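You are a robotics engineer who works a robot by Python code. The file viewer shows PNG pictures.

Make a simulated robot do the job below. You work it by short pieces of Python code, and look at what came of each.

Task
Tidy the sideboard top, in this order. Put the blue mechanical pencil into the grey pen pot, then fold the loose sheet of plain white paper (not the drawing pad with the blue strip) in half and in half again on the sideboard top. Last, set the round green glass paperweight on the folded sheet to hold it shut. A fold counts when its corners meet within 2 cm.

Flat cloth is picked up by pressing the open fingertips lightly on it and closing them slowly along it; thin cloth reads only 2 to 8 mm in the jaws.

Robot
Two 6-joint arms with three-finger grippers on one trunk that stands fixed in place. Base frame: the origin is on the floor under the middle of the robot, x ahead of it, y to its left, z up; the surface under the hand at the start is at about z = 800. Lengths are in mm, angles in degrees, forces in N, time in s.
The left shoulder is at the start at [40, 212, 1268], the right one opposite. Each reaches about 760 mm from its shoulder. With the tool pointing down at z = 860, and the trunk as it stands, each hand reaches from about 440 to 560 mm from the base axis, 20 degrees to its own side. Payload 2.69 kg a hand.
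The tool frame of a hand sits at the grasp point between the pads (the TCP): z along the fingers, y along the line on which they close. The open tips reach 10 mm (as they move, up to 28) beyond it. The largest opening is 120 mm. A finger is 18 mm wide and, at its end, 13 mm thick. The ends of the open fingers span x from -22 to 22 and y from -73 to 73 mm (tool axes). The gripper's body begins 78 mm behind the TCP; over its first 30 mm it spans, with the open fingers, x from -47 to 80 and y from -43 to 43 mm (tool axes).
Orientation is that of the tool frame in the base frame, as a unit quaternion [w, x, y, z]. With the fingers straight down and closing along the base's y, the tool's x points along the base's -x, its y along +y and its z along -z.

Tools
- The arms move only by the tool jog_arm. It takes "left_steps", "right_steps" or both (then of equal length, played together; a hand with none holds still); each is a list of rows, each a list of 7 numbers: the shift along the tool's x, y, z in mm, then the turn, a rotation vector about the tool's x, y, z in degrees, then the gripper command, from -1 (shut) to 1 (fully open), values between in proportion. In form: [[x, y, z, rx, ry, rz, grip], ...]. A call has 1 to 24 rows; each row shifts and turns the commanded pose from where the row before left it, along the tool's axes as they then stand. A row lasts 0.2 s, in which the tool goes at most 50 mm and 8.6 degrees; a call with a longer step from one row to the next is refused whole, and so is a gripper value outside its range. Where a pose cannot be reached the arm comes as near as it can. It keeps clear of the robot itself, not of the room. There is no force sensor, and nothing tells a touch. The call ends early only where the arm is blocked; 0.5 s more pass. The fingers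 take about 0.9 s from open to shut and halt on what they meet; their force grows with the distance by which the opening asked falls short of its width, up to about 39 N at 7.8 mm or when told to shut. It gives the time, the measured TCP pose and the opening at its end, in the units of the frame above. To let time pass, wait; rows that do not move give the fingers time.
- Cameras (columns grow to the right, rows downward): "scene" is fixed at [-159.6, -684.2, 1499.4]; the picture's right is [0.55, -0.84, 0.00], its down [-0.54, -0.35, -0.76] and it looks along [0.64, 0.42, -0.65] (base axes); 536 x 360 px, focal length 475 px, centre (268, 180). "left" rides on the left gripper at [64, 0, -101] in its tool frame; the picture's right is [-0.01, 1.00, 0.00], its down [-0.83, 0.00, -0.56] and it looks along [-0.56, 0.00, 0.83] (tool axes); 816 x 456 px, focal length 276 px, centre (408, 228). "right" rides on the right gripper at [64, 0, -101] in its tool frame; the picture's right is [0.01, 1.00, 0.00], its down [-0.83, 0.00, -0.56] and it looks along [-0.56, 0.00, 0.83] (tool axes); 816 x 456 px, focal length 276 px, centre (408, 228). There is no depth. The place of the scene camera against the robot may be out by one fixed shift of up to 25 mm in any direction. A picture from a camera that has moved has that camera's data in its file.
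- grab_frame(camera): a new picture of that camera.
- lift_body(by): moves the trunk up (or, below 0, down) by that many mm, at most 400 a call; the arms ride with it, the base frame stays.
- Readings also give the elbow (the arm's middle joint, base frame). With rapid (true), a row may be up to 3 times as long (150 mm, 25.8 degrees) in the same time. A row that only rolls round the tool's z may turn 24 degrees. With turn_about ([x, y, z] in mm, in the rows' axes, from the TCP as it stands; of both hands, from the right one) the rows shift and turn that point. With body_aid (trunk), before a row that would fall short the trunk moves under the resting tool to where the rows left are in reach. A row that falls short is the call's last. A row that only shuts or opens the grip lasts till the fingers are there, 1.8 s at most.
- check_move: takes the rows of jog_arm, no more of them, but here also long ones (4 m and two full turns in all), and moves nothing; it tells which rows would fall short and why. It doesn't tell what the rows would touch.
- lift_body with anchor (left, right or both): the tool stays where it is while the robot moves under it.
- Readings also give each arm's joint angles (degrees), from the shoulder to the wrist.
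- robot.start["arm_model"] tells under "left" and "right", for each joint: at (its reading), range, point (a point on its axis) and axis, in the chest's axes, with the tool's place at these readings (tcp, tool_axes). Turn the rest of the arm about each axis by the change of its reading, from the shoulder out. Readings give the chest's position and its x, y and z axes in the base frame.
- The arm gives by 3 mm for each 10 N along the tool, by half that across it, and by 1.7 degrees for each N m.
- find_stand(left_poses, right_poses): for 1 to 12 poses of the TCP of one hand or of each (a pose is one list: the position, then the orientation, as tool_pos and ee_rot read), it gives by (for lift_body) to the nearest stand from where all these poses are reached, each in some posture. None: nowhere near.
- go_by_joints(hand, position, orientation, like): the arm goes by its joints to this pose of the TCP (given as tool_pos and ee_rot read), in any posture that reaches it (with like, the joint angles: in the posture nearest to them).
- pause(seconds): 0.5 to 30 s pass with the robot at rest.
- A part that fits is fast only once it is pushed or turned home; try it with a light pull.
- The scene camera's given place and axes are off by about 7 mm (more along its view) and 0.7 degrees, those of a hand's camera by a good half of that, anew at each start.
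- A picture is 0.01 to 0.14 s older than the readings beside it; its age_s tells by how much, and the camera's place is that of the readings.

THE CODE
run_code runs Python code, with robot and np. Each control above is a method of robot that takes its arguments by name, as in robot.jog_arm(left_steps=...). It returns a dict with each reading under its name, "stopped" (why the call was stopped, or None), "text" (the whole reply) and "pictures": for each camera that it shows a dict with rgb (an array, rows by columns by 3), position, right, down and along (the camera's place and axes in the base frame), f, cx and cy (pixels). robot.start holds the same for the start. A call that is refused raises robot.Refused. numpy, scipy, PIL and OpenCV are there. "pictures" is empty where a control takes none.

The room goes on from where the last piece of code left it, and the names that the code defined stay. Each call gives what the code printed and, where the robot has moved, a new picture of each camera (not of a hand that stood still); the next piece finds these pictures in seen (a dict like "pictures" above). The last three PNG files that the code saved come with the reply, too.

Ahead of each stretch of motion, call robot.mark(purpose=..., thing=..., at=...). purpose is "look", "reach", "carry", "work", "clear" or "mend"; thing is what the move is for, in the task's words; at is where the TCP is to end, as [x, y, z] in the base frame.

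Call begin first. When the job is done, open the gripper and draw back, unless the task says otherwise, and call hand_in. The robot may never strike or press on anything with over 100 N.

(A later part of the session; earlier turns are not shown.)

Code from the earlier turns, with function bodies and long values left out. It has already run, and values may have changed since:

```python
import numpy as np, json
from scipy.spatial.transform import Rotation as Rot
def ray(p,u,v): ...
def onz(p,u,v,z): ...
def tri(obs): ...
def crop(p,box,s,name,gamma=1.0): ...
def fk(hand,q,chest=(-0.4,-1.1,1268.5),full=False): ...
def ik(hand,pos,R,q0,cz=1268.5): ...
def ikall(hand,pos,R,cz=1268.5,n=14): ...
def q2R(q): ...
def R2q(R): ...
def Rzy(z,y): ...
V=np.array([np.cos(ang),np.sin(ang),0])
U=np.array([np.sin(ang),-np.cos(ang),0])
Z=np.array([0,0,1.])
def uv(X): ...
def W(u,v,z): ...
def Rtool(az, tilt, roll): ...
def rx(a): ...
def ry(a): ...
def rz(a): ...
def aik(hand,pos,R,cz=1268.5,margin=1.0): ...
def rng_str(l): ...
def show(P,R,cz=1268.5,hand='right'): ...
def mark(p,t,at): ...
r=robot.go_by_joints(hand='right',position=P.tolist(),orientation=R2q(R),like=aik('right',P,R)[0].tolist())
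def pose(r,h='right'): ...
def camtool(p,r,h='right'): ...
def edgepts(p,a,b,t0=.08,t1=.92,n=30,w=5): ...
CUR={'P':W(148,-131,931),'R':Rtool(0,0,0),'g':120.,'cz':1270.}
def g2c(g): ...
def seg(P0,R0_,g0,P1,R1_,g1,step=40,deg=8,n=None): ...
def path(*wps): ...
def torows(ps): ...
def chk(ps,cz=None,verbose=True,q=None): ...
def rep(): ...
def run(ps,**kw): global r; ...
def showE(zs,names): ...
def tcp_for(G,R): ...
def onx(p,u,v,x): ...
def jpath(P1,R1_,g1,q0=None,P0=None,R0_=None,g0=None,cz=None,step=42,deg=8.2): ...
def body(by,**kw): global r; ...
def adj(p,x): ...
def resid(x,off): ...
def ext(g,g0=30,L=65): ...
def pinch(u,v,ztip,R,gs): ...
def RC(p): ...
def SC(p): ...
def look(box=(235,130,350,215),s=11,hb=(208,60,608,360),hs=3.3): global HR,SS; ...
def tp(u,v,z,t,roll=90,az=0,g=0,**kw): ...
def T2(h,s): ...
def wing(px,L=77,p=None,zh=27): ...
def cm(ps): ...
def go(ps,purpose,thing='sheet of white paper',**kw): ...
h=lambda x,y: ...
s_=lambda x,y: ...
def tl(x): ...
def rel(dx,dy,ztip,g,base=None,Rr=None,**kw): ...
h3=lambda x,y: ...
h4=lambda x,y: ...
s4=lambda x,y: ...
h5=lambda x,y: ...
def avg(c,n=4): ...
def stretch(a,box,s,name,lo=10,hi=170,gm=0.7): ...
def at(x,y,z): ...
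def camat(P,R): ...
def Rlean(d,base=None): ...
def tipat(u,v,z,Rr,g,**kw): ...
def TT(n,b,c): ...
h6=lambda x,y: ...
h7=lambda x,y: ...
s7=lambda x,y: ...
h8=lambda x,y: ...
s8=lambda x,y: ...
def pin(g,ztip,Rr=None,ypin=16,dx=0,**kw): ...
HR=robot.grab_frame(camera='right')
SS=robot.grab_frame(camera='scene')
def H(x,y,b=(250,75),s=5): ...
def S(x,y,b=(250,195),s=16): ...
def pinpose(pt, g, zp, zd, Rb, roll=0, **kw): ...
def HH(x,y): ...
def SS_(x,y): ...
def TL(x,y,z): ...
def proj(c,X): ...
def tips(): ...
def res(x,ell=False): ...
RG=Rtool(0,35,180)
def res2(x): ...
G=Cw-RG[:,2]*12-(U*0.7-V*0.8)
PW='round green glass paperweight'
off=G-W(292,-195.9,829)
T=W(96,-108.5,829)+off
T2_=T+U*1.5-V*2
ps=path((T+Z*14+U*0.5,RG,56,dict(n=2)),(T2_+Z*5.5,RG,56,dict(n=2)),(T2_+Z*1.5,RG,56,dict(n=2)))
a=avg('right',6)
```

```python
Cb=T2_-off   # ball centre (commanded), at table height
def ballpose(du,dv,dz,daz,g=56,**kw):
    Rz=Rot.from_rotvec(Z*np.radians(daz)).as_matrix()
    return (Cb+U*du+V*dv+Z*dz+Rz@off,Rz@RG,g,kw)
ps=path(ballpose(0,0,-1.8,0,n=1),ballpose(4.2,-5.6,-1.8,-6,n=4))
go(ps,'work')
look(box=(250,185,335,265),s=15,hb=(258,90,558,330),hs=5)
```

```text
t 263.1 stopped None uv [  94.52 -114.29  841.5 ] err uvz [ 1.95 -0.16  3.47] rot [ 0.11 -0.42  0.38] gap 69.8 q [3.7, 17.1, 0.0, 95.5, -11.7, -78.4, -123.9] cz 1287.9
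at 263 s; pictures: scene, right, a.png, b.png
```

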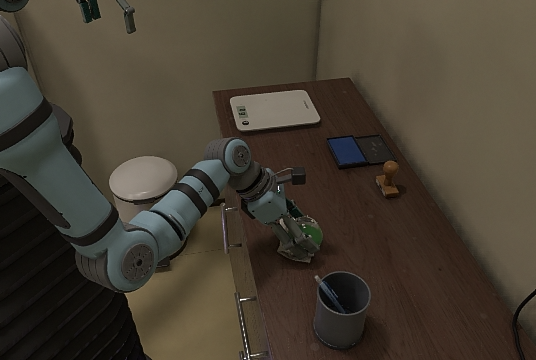

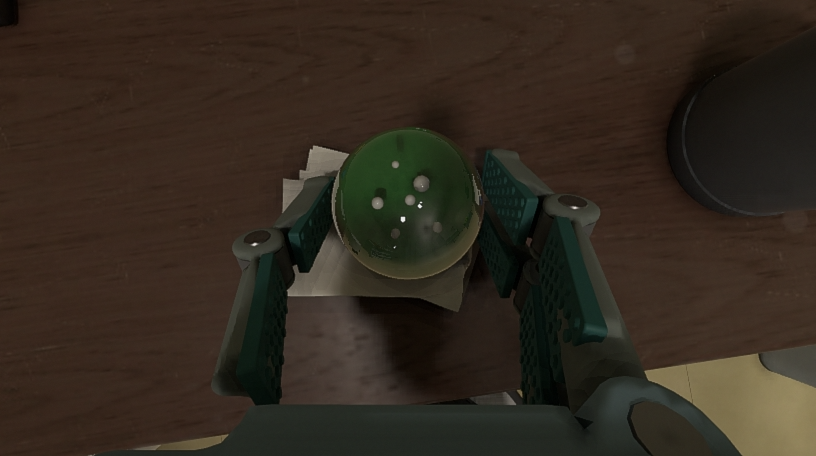

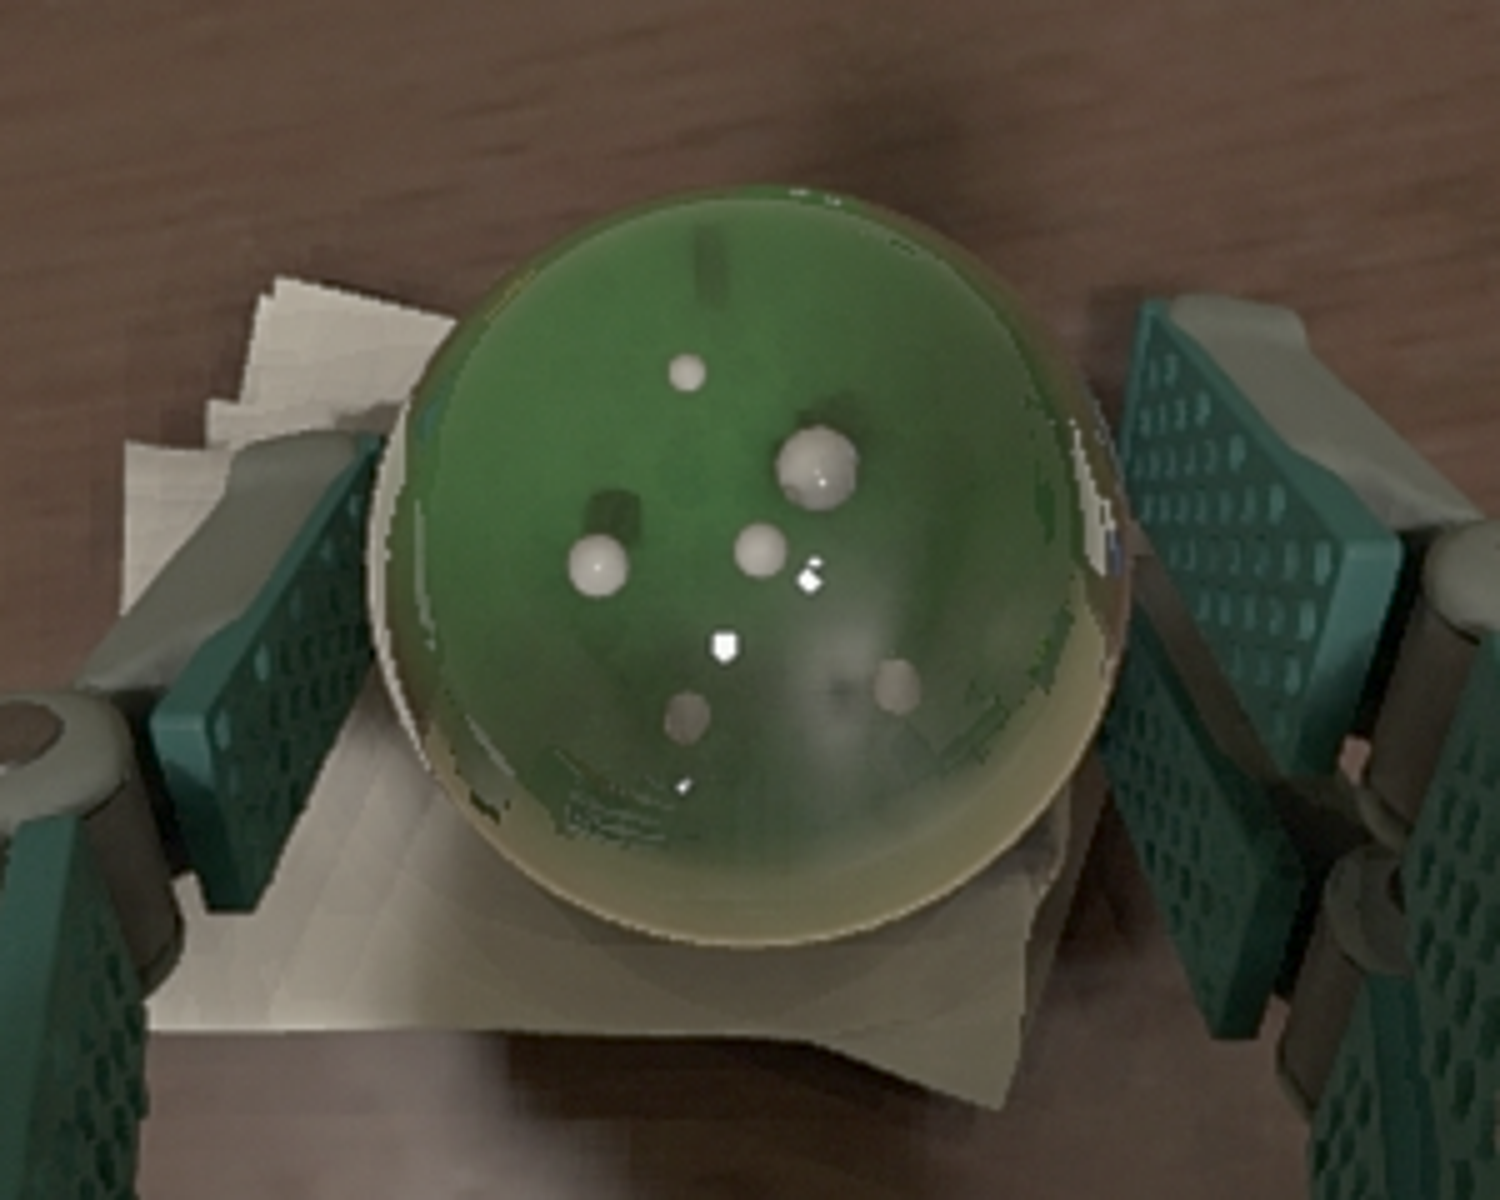

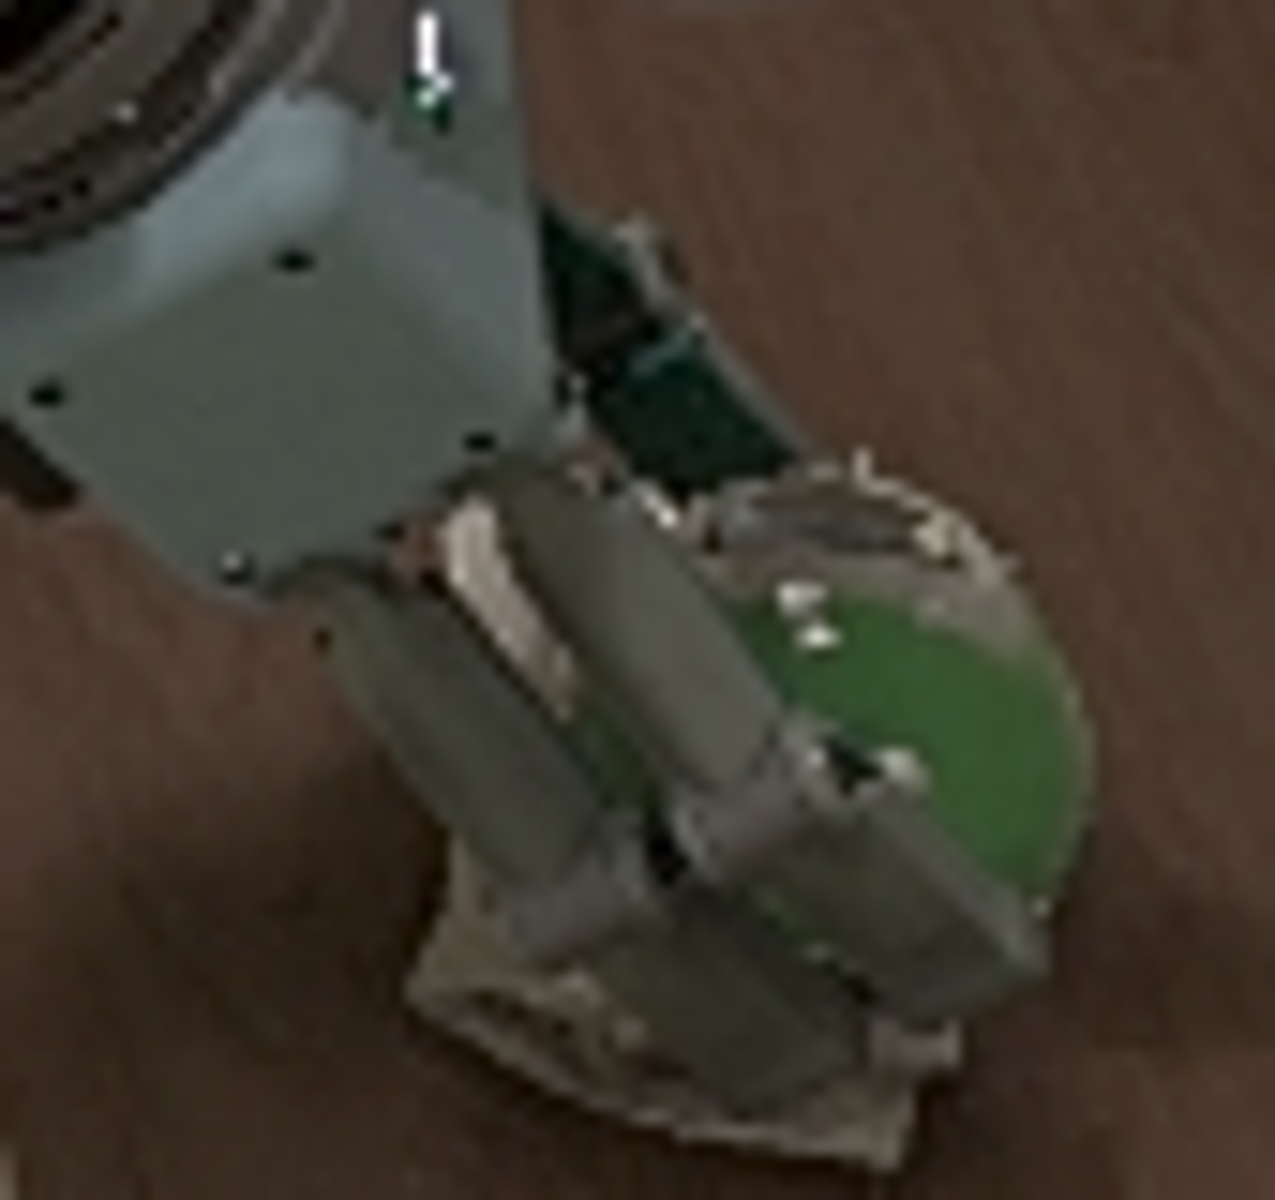

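```python
P,R=pose(r)
for z in (802,806,810,815,820):
    print(z,*[(n,np.round(uv(onz(RC(HR),*HH(*p),z))[:2],1)) for n,p in dict(L2=(277,277),L1=(259,295),Be=(455,320),L3=(208,401),L4=(126,440),Fc=(1002,1108),F1=(150,1030),kink=(810,1040)).items()])
print('ball',uv(P+R@[0.4,0.8,13.4]))
for z in (804,808,812,818): print(z,uv(onz(SC(SS),*SS_(900,1168),z)),uv(onz(SC(SS),*SS_(962,1058),z)))
```

```text
802 ('L2', array([144.4, -63.4])) ('L1', array([142.6, -61.2])) ('Be', array([137.3, -83.4])) ('L3', array([130.9, -54.2])) ('L4', array([127.4, -44.5])) ('Fc', array([  41.7, -136.2])) ('F1', array([ 60.1, -41.2])) ('kink', array([  51.4, -115.5]))
806 ('L2', array([142.9, -64.7])) ('L1', array([141.1, -62.5])) ('Be', array([136. , -84.1])) ('L3', array([129.8, -55.7])) ('L4', array([126.4, -46.2])) ('Fc', array([  42.8, -135.6])) ('F1', array([ 60.8, -43. ])) ('kink', array([  52.3, -115.4]))
810 ('L2', array([141.5, -66. ])) ('L1', array([139.7, -63.8])) ('Be', array([134.7, -84.9])) ('L3', array([128.7, -57.2])) ('L4', array([125.3, -47.9])) ('Fc', array([  43.9, -135.1])) ('F1', array([ 61.5, -44.9])) ('kink', array([  53.2, -115.3]))
815 ('L2', array([139.6, -67.6])) ('L1', array([137.9, -65.5])) ('Be', array([133.1, -85.8])) ('L3', array([127.2, -59.1])) ('L4', array([124. , -50.1])) ('Fc', array([  45.4, -134.3])) ('F1', array([ 62.3, -47.2])) ('kink', array([  54.3, -115.3]))
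820 ('L2', array([137.8, -69.1])) ('L1', array([136.1, -67.1])) ('Be', array([131.5, -86.8])) ('L3', array([125.8, -61. ])) ('L4', array([122.7, -52.3])) ('Fc', array([  46.8, -133.6])) ('F1', array([ 63.2, -49.5])) ('kink', array([  55.5, -115.2]))
ball [ 102.5  -115.85  830.81]
804 [ 101.91 -159.21  804.  ] [ 113.69 -142.92  804.  ]
808 [ 100.93 -162.42  808.  ] [ 112.64 -146.22  808.  ]
812 [  99.95 -165.63  812.  ] [ 111.59 -149.52  812.  ]
818 [  98.48 -170.44  818.  ] [ 110.02 -154.48  818.  ]
at 263 s; pictures: none, as the robot has not moved
```

```python
P0,R0_=CUR['P'].copy(),CUR['R'].copy()
A=W(205,-165,829)+off
ps=path((P0+Z*14,R0_,56,dict(n=1)),(P0+Z*42+U*8,R0_,56,dict(n=1)),(A+Z*38-U*30+V*12,RG,56,dict(n=3)),(A+Z*10,RG,56,dict(n=2)),(A-Z*1.0,RG,56,dict(n=2)))
print(chk(ps))
go(ps,'mend',thing=PW)
look(box=(250,185,385,285),s=10,hb=(158,90,658,450),hs=3)
```

```text
0 [  92.57 -114.14  852.03] [   4   17   98  -11  -81 -124] 3
1 [ 100.57 -114.14  880.03] [   6   20  102   -9  -87 -126] 5
2 [ 122.29 -126.76  879.3 ] [   6   25   99   -3  -83 -126] 6
3 [ 144.   -139.38  878.56] [   6   29   95    2  -79 -127] 5
4 [ 165.72 -152.    877.83] [   7   33   91    7  -75 -130] 5
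5 [ 180.72 -158.    863.83] [   9   33   85    8  -70 -131] 6
6 [ 195.72 -164.    849.83] [  11   33   77    8  -65 -133] 7
7 [ 195.72 -164.    844.33] [  11   33   76    8  -64 -133] 1
8 [ 195.72 -164.    838.83] [  11   32   75    7  -62 -134] 1
True
t 265.3 stopped None uv [ 196.69 -165.51  841.4 ] err uvz [ 0.97 -1.51  2.57] rot [-0.16 -0.08  0.31] gap 69.8 q [11.1, 32.9, 0.0, 74.8, 7.8, -62.3, -134.2] cz 1288.0
at 265 s; pictures: scene, right, a.png, b.png
```

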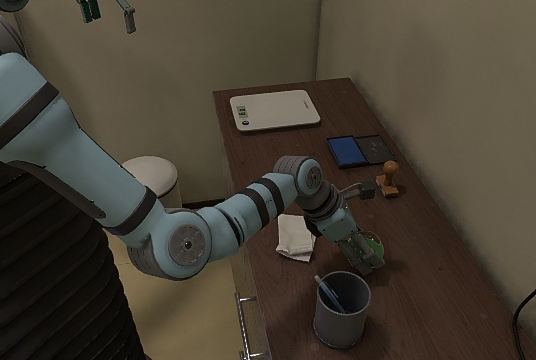

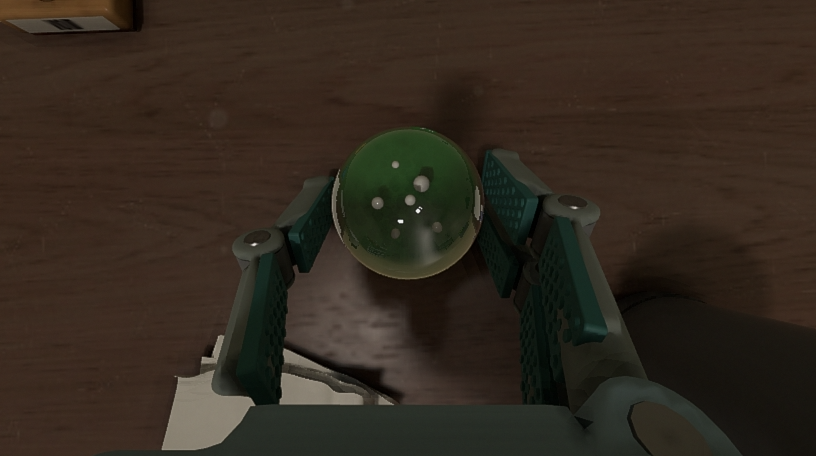

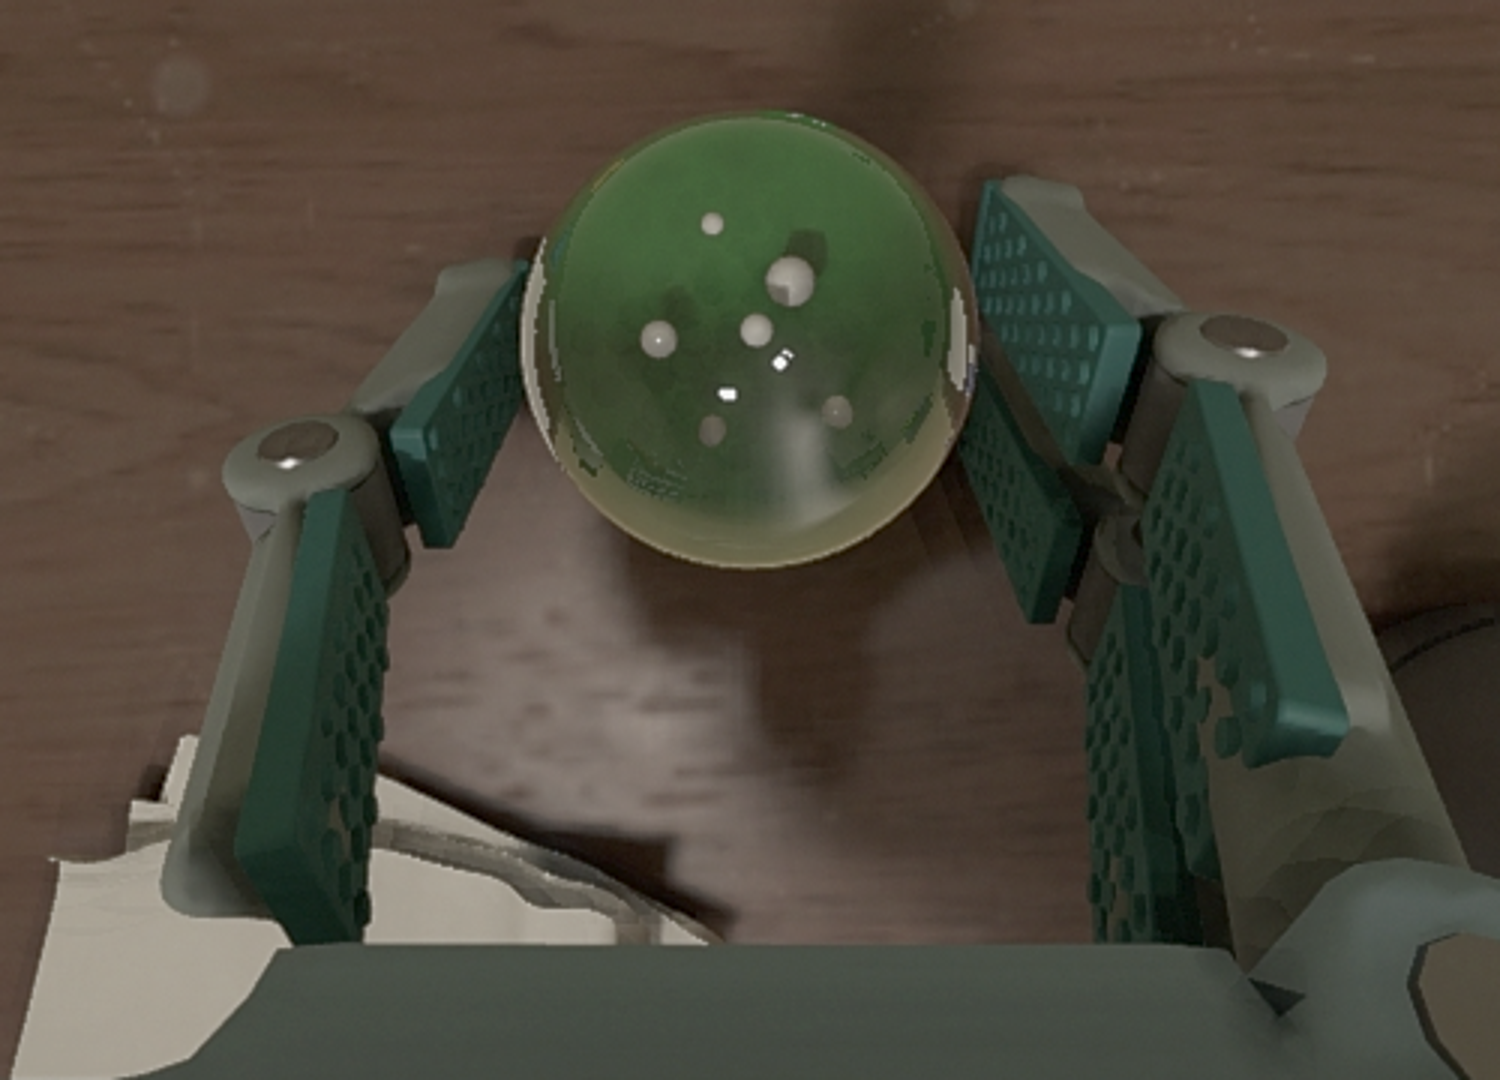

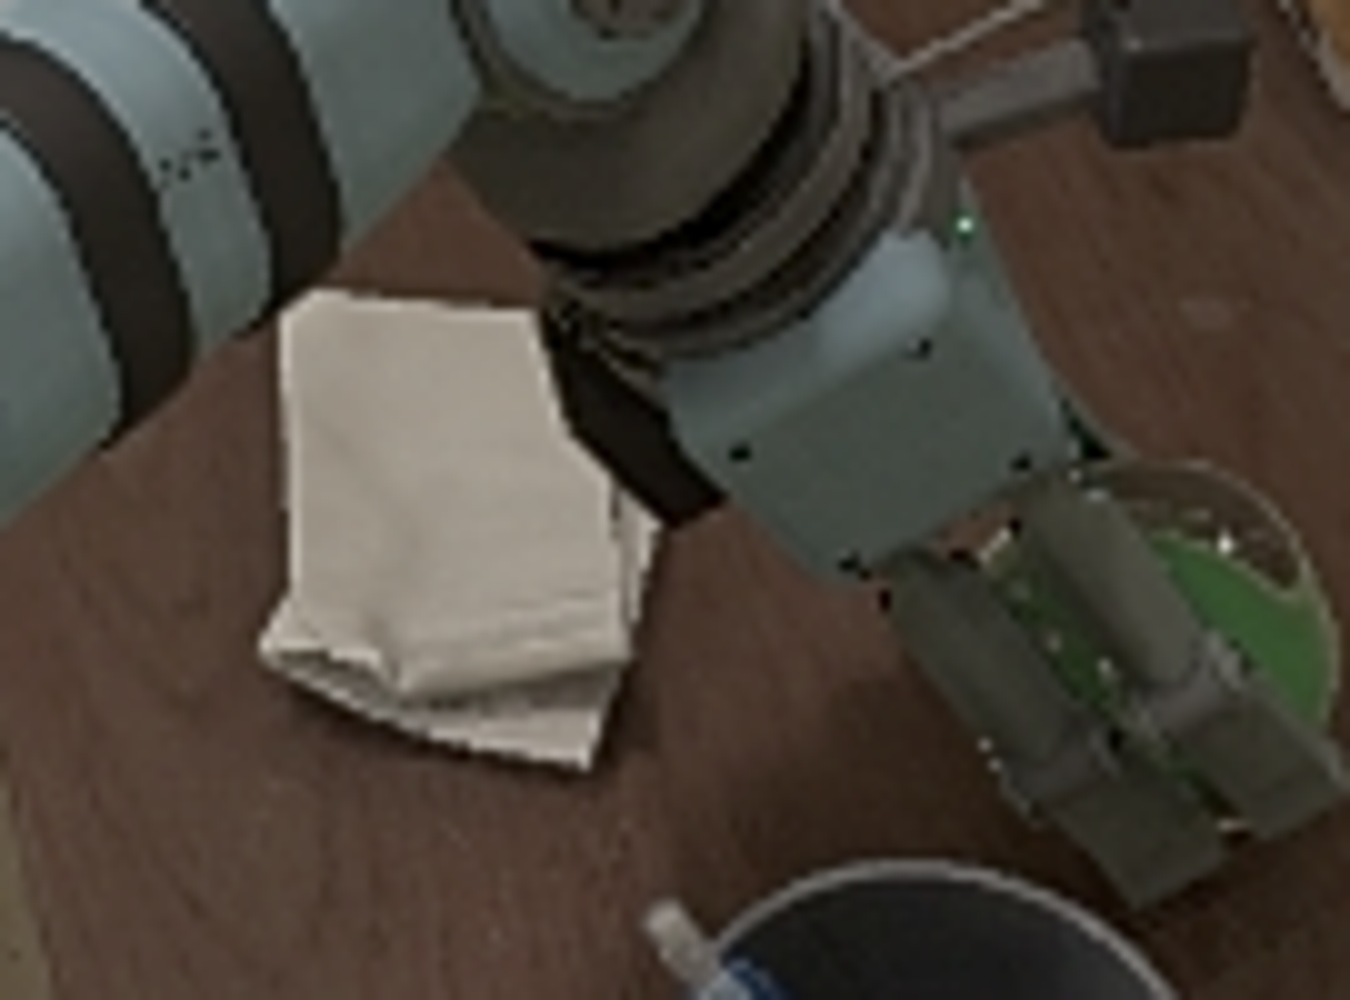

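```python
P,R=pose(r); BALL=P+R@[0.4,0.8,13.4]; print(uv(BALL))
P0=CUR['P'].copy()
RD=Rtool(60,0,0)
L2c=W(142.9,-64.7,806); e_=U*0.397+V*0.918; n_=U*-0.918+V*0.397
pt=L2c+3*n_-7*e_
pre=pinpose(pt,26,848,848,RD)
mark('mend',PW,P0); run([(P0,RG,90)])
mid=P0-RG[:,2]*50+Z*16
ps=path((mid,RG,90,dict(n=2)))
rest=seg(mid,RG,90,pre[0],RD,26,deg=8.3)
N=len(rest)
ps+=[(p+Z*14*np.sin(np.pi*(i+1)/N),R_,g) for i,(p,R_,g) in enumerate(rest)]
print(chk(ps))
go(ps,'mend')
look(box=(250,185,335,275),s=13,hb=(258,90,558,360),hs=4.5)
```

```text
[ 204.72 -166.3   830.67]
t 265.9 stopped None uv [ 196.72 -164.73  840.1 ] err uvz [ 1.   -0.73  1.27] rot [-0.16  0.2   0.35] gap 89.9 q [11.2, 32.8, 0.0, 74.5, 7.7, -62.0, -134.2] cz 1287.9
0 [ 181.38 -164.    867.31] [   8   35   86    9  -70 -131] 11
1 [ 167.04 -164.    895.79] [   5   38   95   11  -77 -128] 9
2 [ 164.31 -157.3   897.38] [   9   35   94    8  -82 -122] 6
3 [ 161.58 -150.59  898.84] [  12   32   92    6  -86 -116] 6
4 [ 158.85 -143.89  900.05] [  15   30   90    5  -90 -110] 6
5 [ 156.12 -137.18  900.91] [  18   29   88    3  -93 -104] 6
6 [ 153.4  -130.48  901.31] [ 21  27  85   3 -95 -97] 6
7 [ 150.67 -123.77  901.17] [ 24  26  82   2 -97 -91] 7
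8 [ 147.94 -117.07  900.46] [ 26  25  79   3 -99 -84] 7
9 [ 145.21 -110.37  899.14] [  29   24   76    3 -100  -77] 7
10 [ 142.48 -103.66  897.21] [  31   24   73    5 -101  -69] 7
11 [139.75 -96.96 894.7 ] [  33   23   69    6 -101  -62] 7
12 [137.02 -90.25 891.66] [  35   23   66    8 -101  -55] 7
13 [134.29 -83.55 888.16] [  36   23   63   10 -100  -47] 7
14 [131.57 -76.84 884.31] [ 37  23  60  13 -99 -40] 7
15 [128.84 -70.14 880.2 ] [ 38  23  58  15 -98 -32] 7
16 [126.11 -63.44 875.97] [ 39  24  56  18 -97 -25] 7
True
t 270.0 stopped None uv [126.38 -64.26 875.5 ] err uvz [ 0.27 -0.83 -0.47] rot [-0.05  0.32  0.06] gap 26.6 q [38.6, 23.8, 0.0, 56.0, 18.7, -96.8, -25.2] cz 1287.9
at 270 s; pictures: scene, right, a.png, b.png
```

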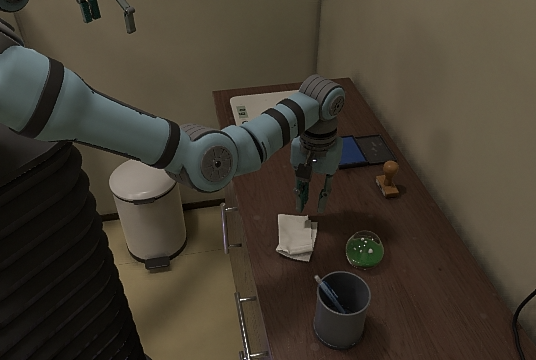

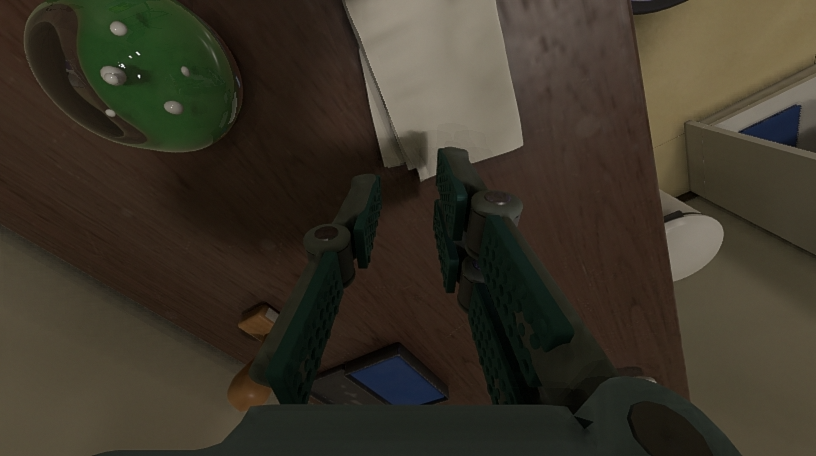

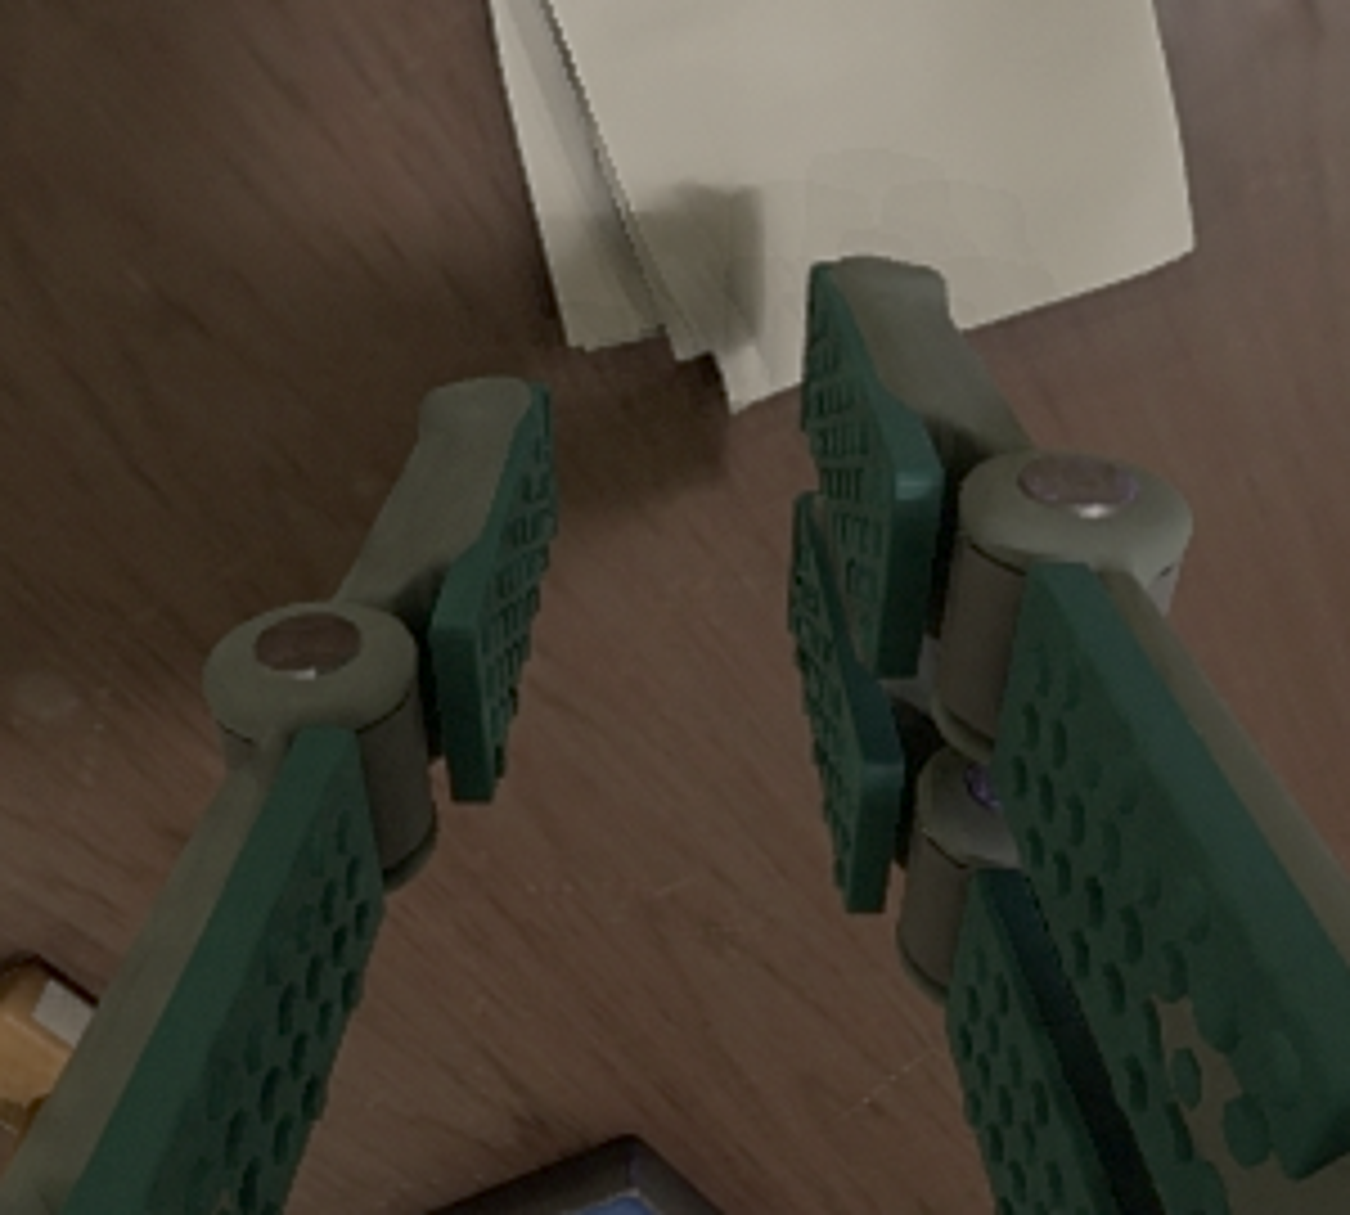

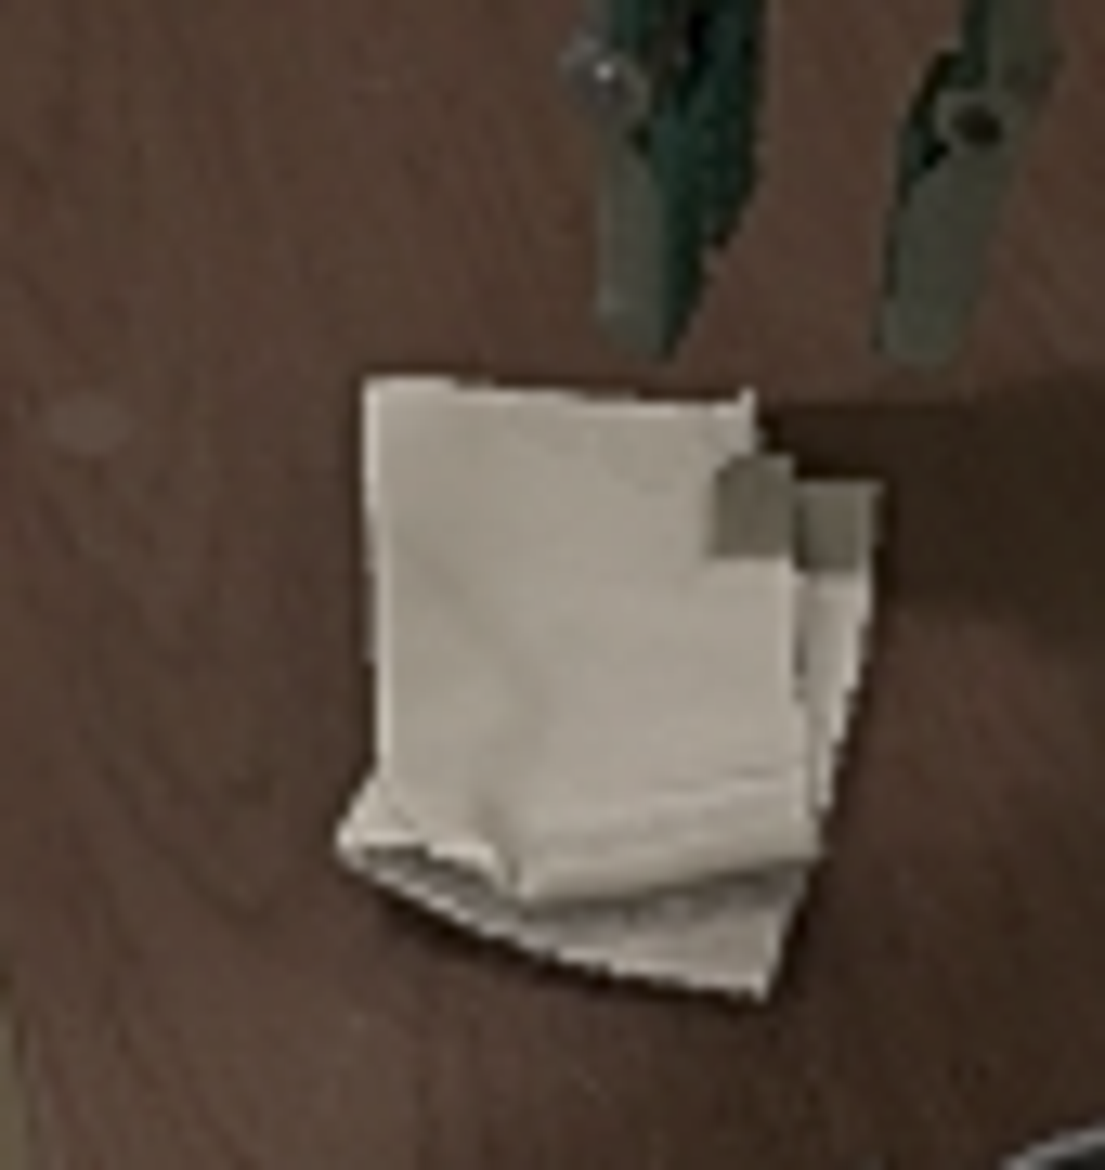

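```python
P,R=pose(r)
Rprev=Rot.from_rotvec(np.radians(-0.16*U-0.08*V+0.31*Z)).as_matrix()@RG
Hb=RC(camat(W(196.69,-165.51,841.4),Rprev))
def HH(x,y): return H(x,y,(258,90),4.5)
def SS_(x,y): return S(x,y,(250,185),13)
for n,h,hbp,s in (('L2',(568,347),(190,735),(882,482)),('L3',(678,360),(131,801),(793,455)),('L4',(733,415),(50,858),(750,390))):
    X,e=tri([(RC(HR),*HH(*h)),(Hb,*H(*hbp,(158,90),3))]); X2,e2=tri([(RC(HR),*HH(*h)),(Hb,*H(*hbp,(158,90),3)),(SC(SS),*SS_(*s))])
    print(n,uv(X),e,R.T@(X-P),uv(X2),e2)
TT('Fo',HH(1195,248),SS_(365,378))
for z in (803,807): print([np.round(R.T@(onz(RC(HR),*HH(*p),z)-P),1) for p in ((568,347),(530,200),(490,0))])
```

```text
L2 [138.72 -71.44 815.21] [1.5, 1.5] [ -0.15 -14.54  60.23] [138.28 -71.4  816.97] [1.9, 1.6, 1.7]
L3 [127.18 -61.53 814.46] [2.0, 2.0] [-2.98  0.4  61.04] [126.7  -61.19 815.06] [2.3, 1.9, 1.4]
L4 [122.56 -54.95 823.71] [1.4, 1.4] [-6.34  7.73 51.8 ] [121.62 -53.91 823.11] [2.0, 1.4, 1.8]
Fo [ 61.53 -48.01 828.68] [1.8, 1.8] [18.12 64.11 47.16]
[array([ -3.3, -15.6,  72.4]), array([ 17.7, -19.7,  72.5]), array([ 42.3, -23. ,  72.6])]
[array([ -1.8, -15.2,  68.4]), array([ 18.8, -19.2,  68.5]), array([ 42.8, -22.4,  68.6])]
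at 270 s; pictures: none, as the robot has not moved
```

```python
pt=P+R@[6,-14.3,0]-(P-CUR['P'])*0.7
ps=path(pinpose(pt,22,812,813,RD,n=2),pinpose(pt,22,802,803.2,RD,n=2),pinpose(pt,22,798.9,800.1,RD,n=1))
go(ps,'work'); tips()
look(box=(250,185,335,275),s=13,hb=(308,60,568,280),hs=5.5)
```

```text
t 271.3 stopped None uv [127.29 -72.07 829.9 ] err uvz [ 0.39 -1.07  2.54] rot [-0.04  0.17  0.18] gap 20.9 q [40.8, 23.3, 0.0, 40.1, 19.2, -84.7, -30.0] cz 1288.0
pin [141.07 -80.05 801.46] pair [118.15 -51.92 802.67] [105.22 -74.47 802.72]
at 271 s; pictures: scene, right, a.png, b.png
```

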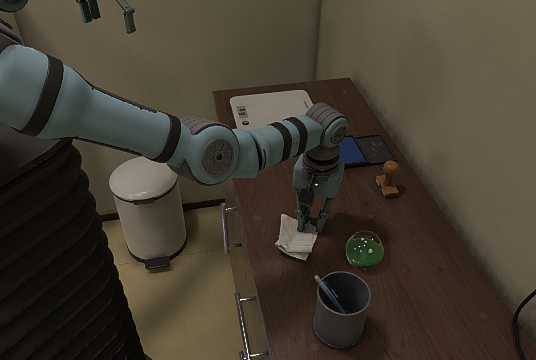

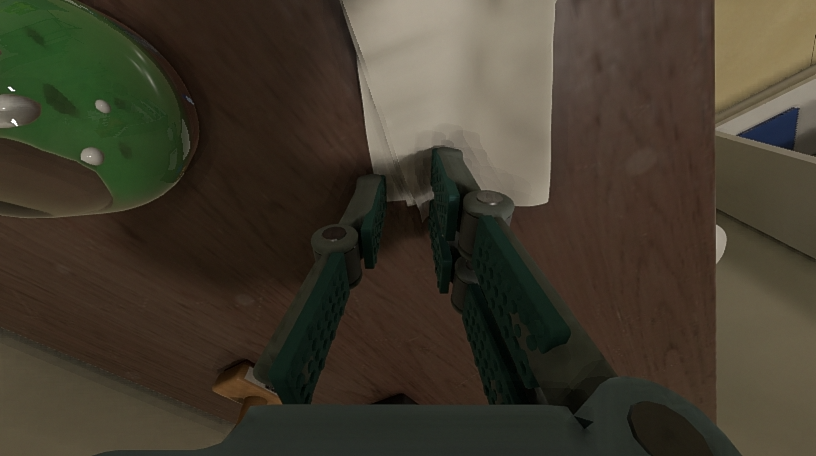

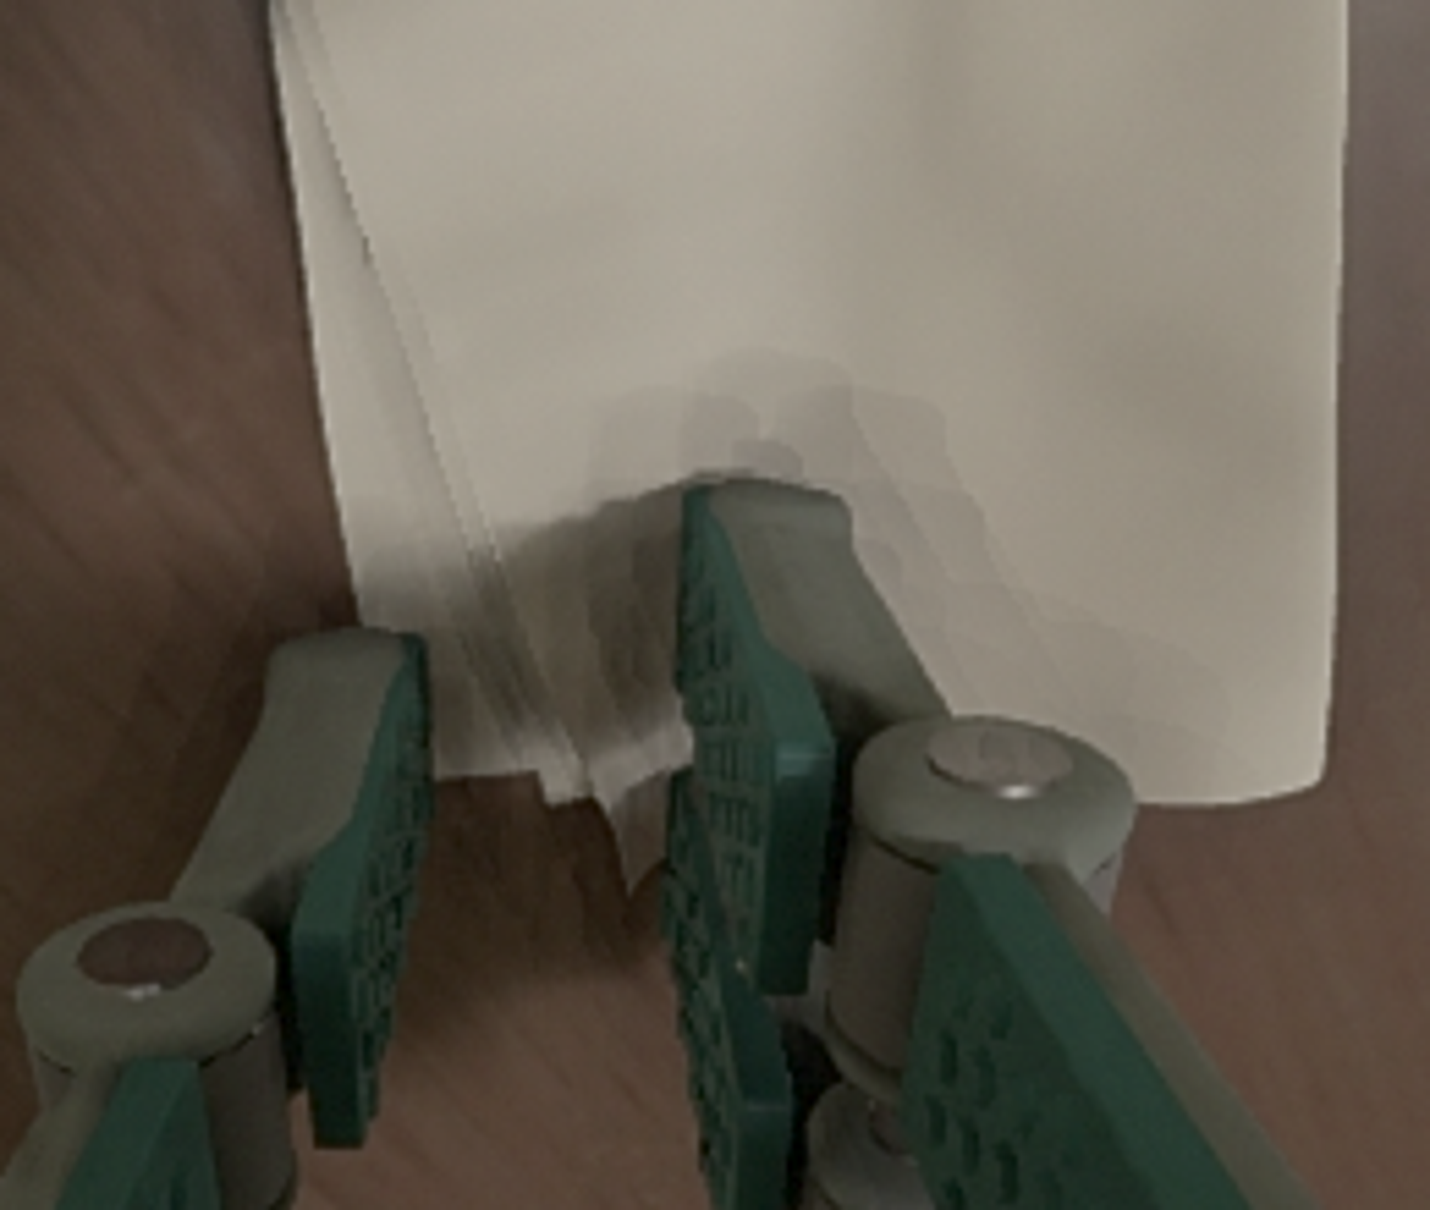

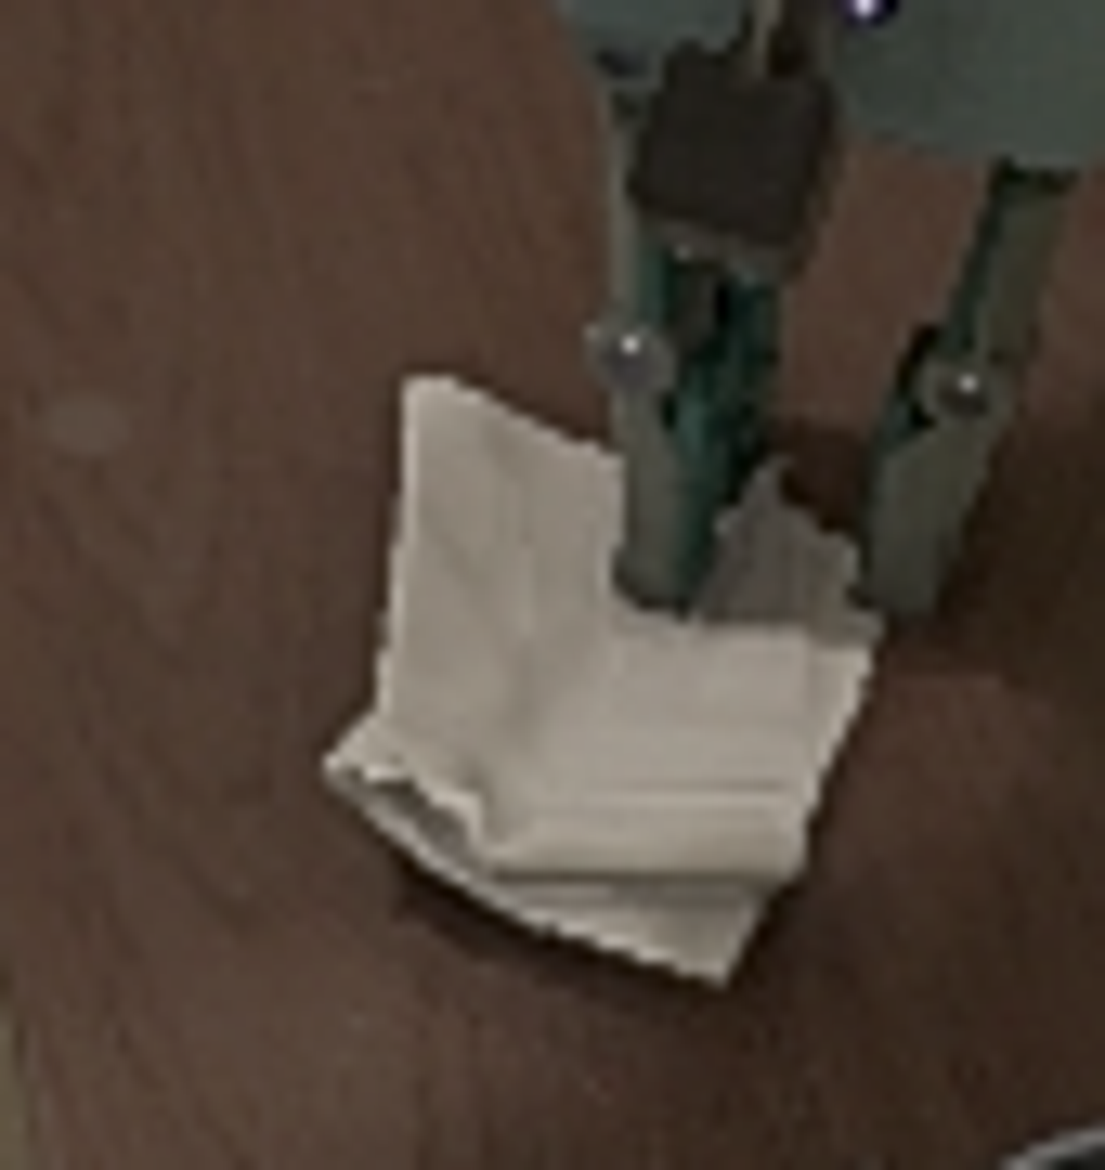

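```python
ps=[pinpose(pt,g,798.9,799.9,RD)[:3] for g in (18.5,15,11.5)]
go(ps,'work'); tips()
look(box=(250,185,335,275),s=13,hb=(308,60,568,280),hs=5.5)
```

```text
t 272.2 stopped None uv [131.8  -75.73 828.6 ] err uvz [ 0.22 -2.03  1.88] rot [-0.12  0.19  0.06] gap 10.6 q [43.0, 23.6, 0.0, 35.5, 19.3, -82.9, -31.6] cz 1289.1
pin [140.96 -81.12 800.85] pair [127.02 -58.08 801.81] [114.04 -80.61 801.9 ]
at 272 s; pictures: scene, right, a.png, b.png
```

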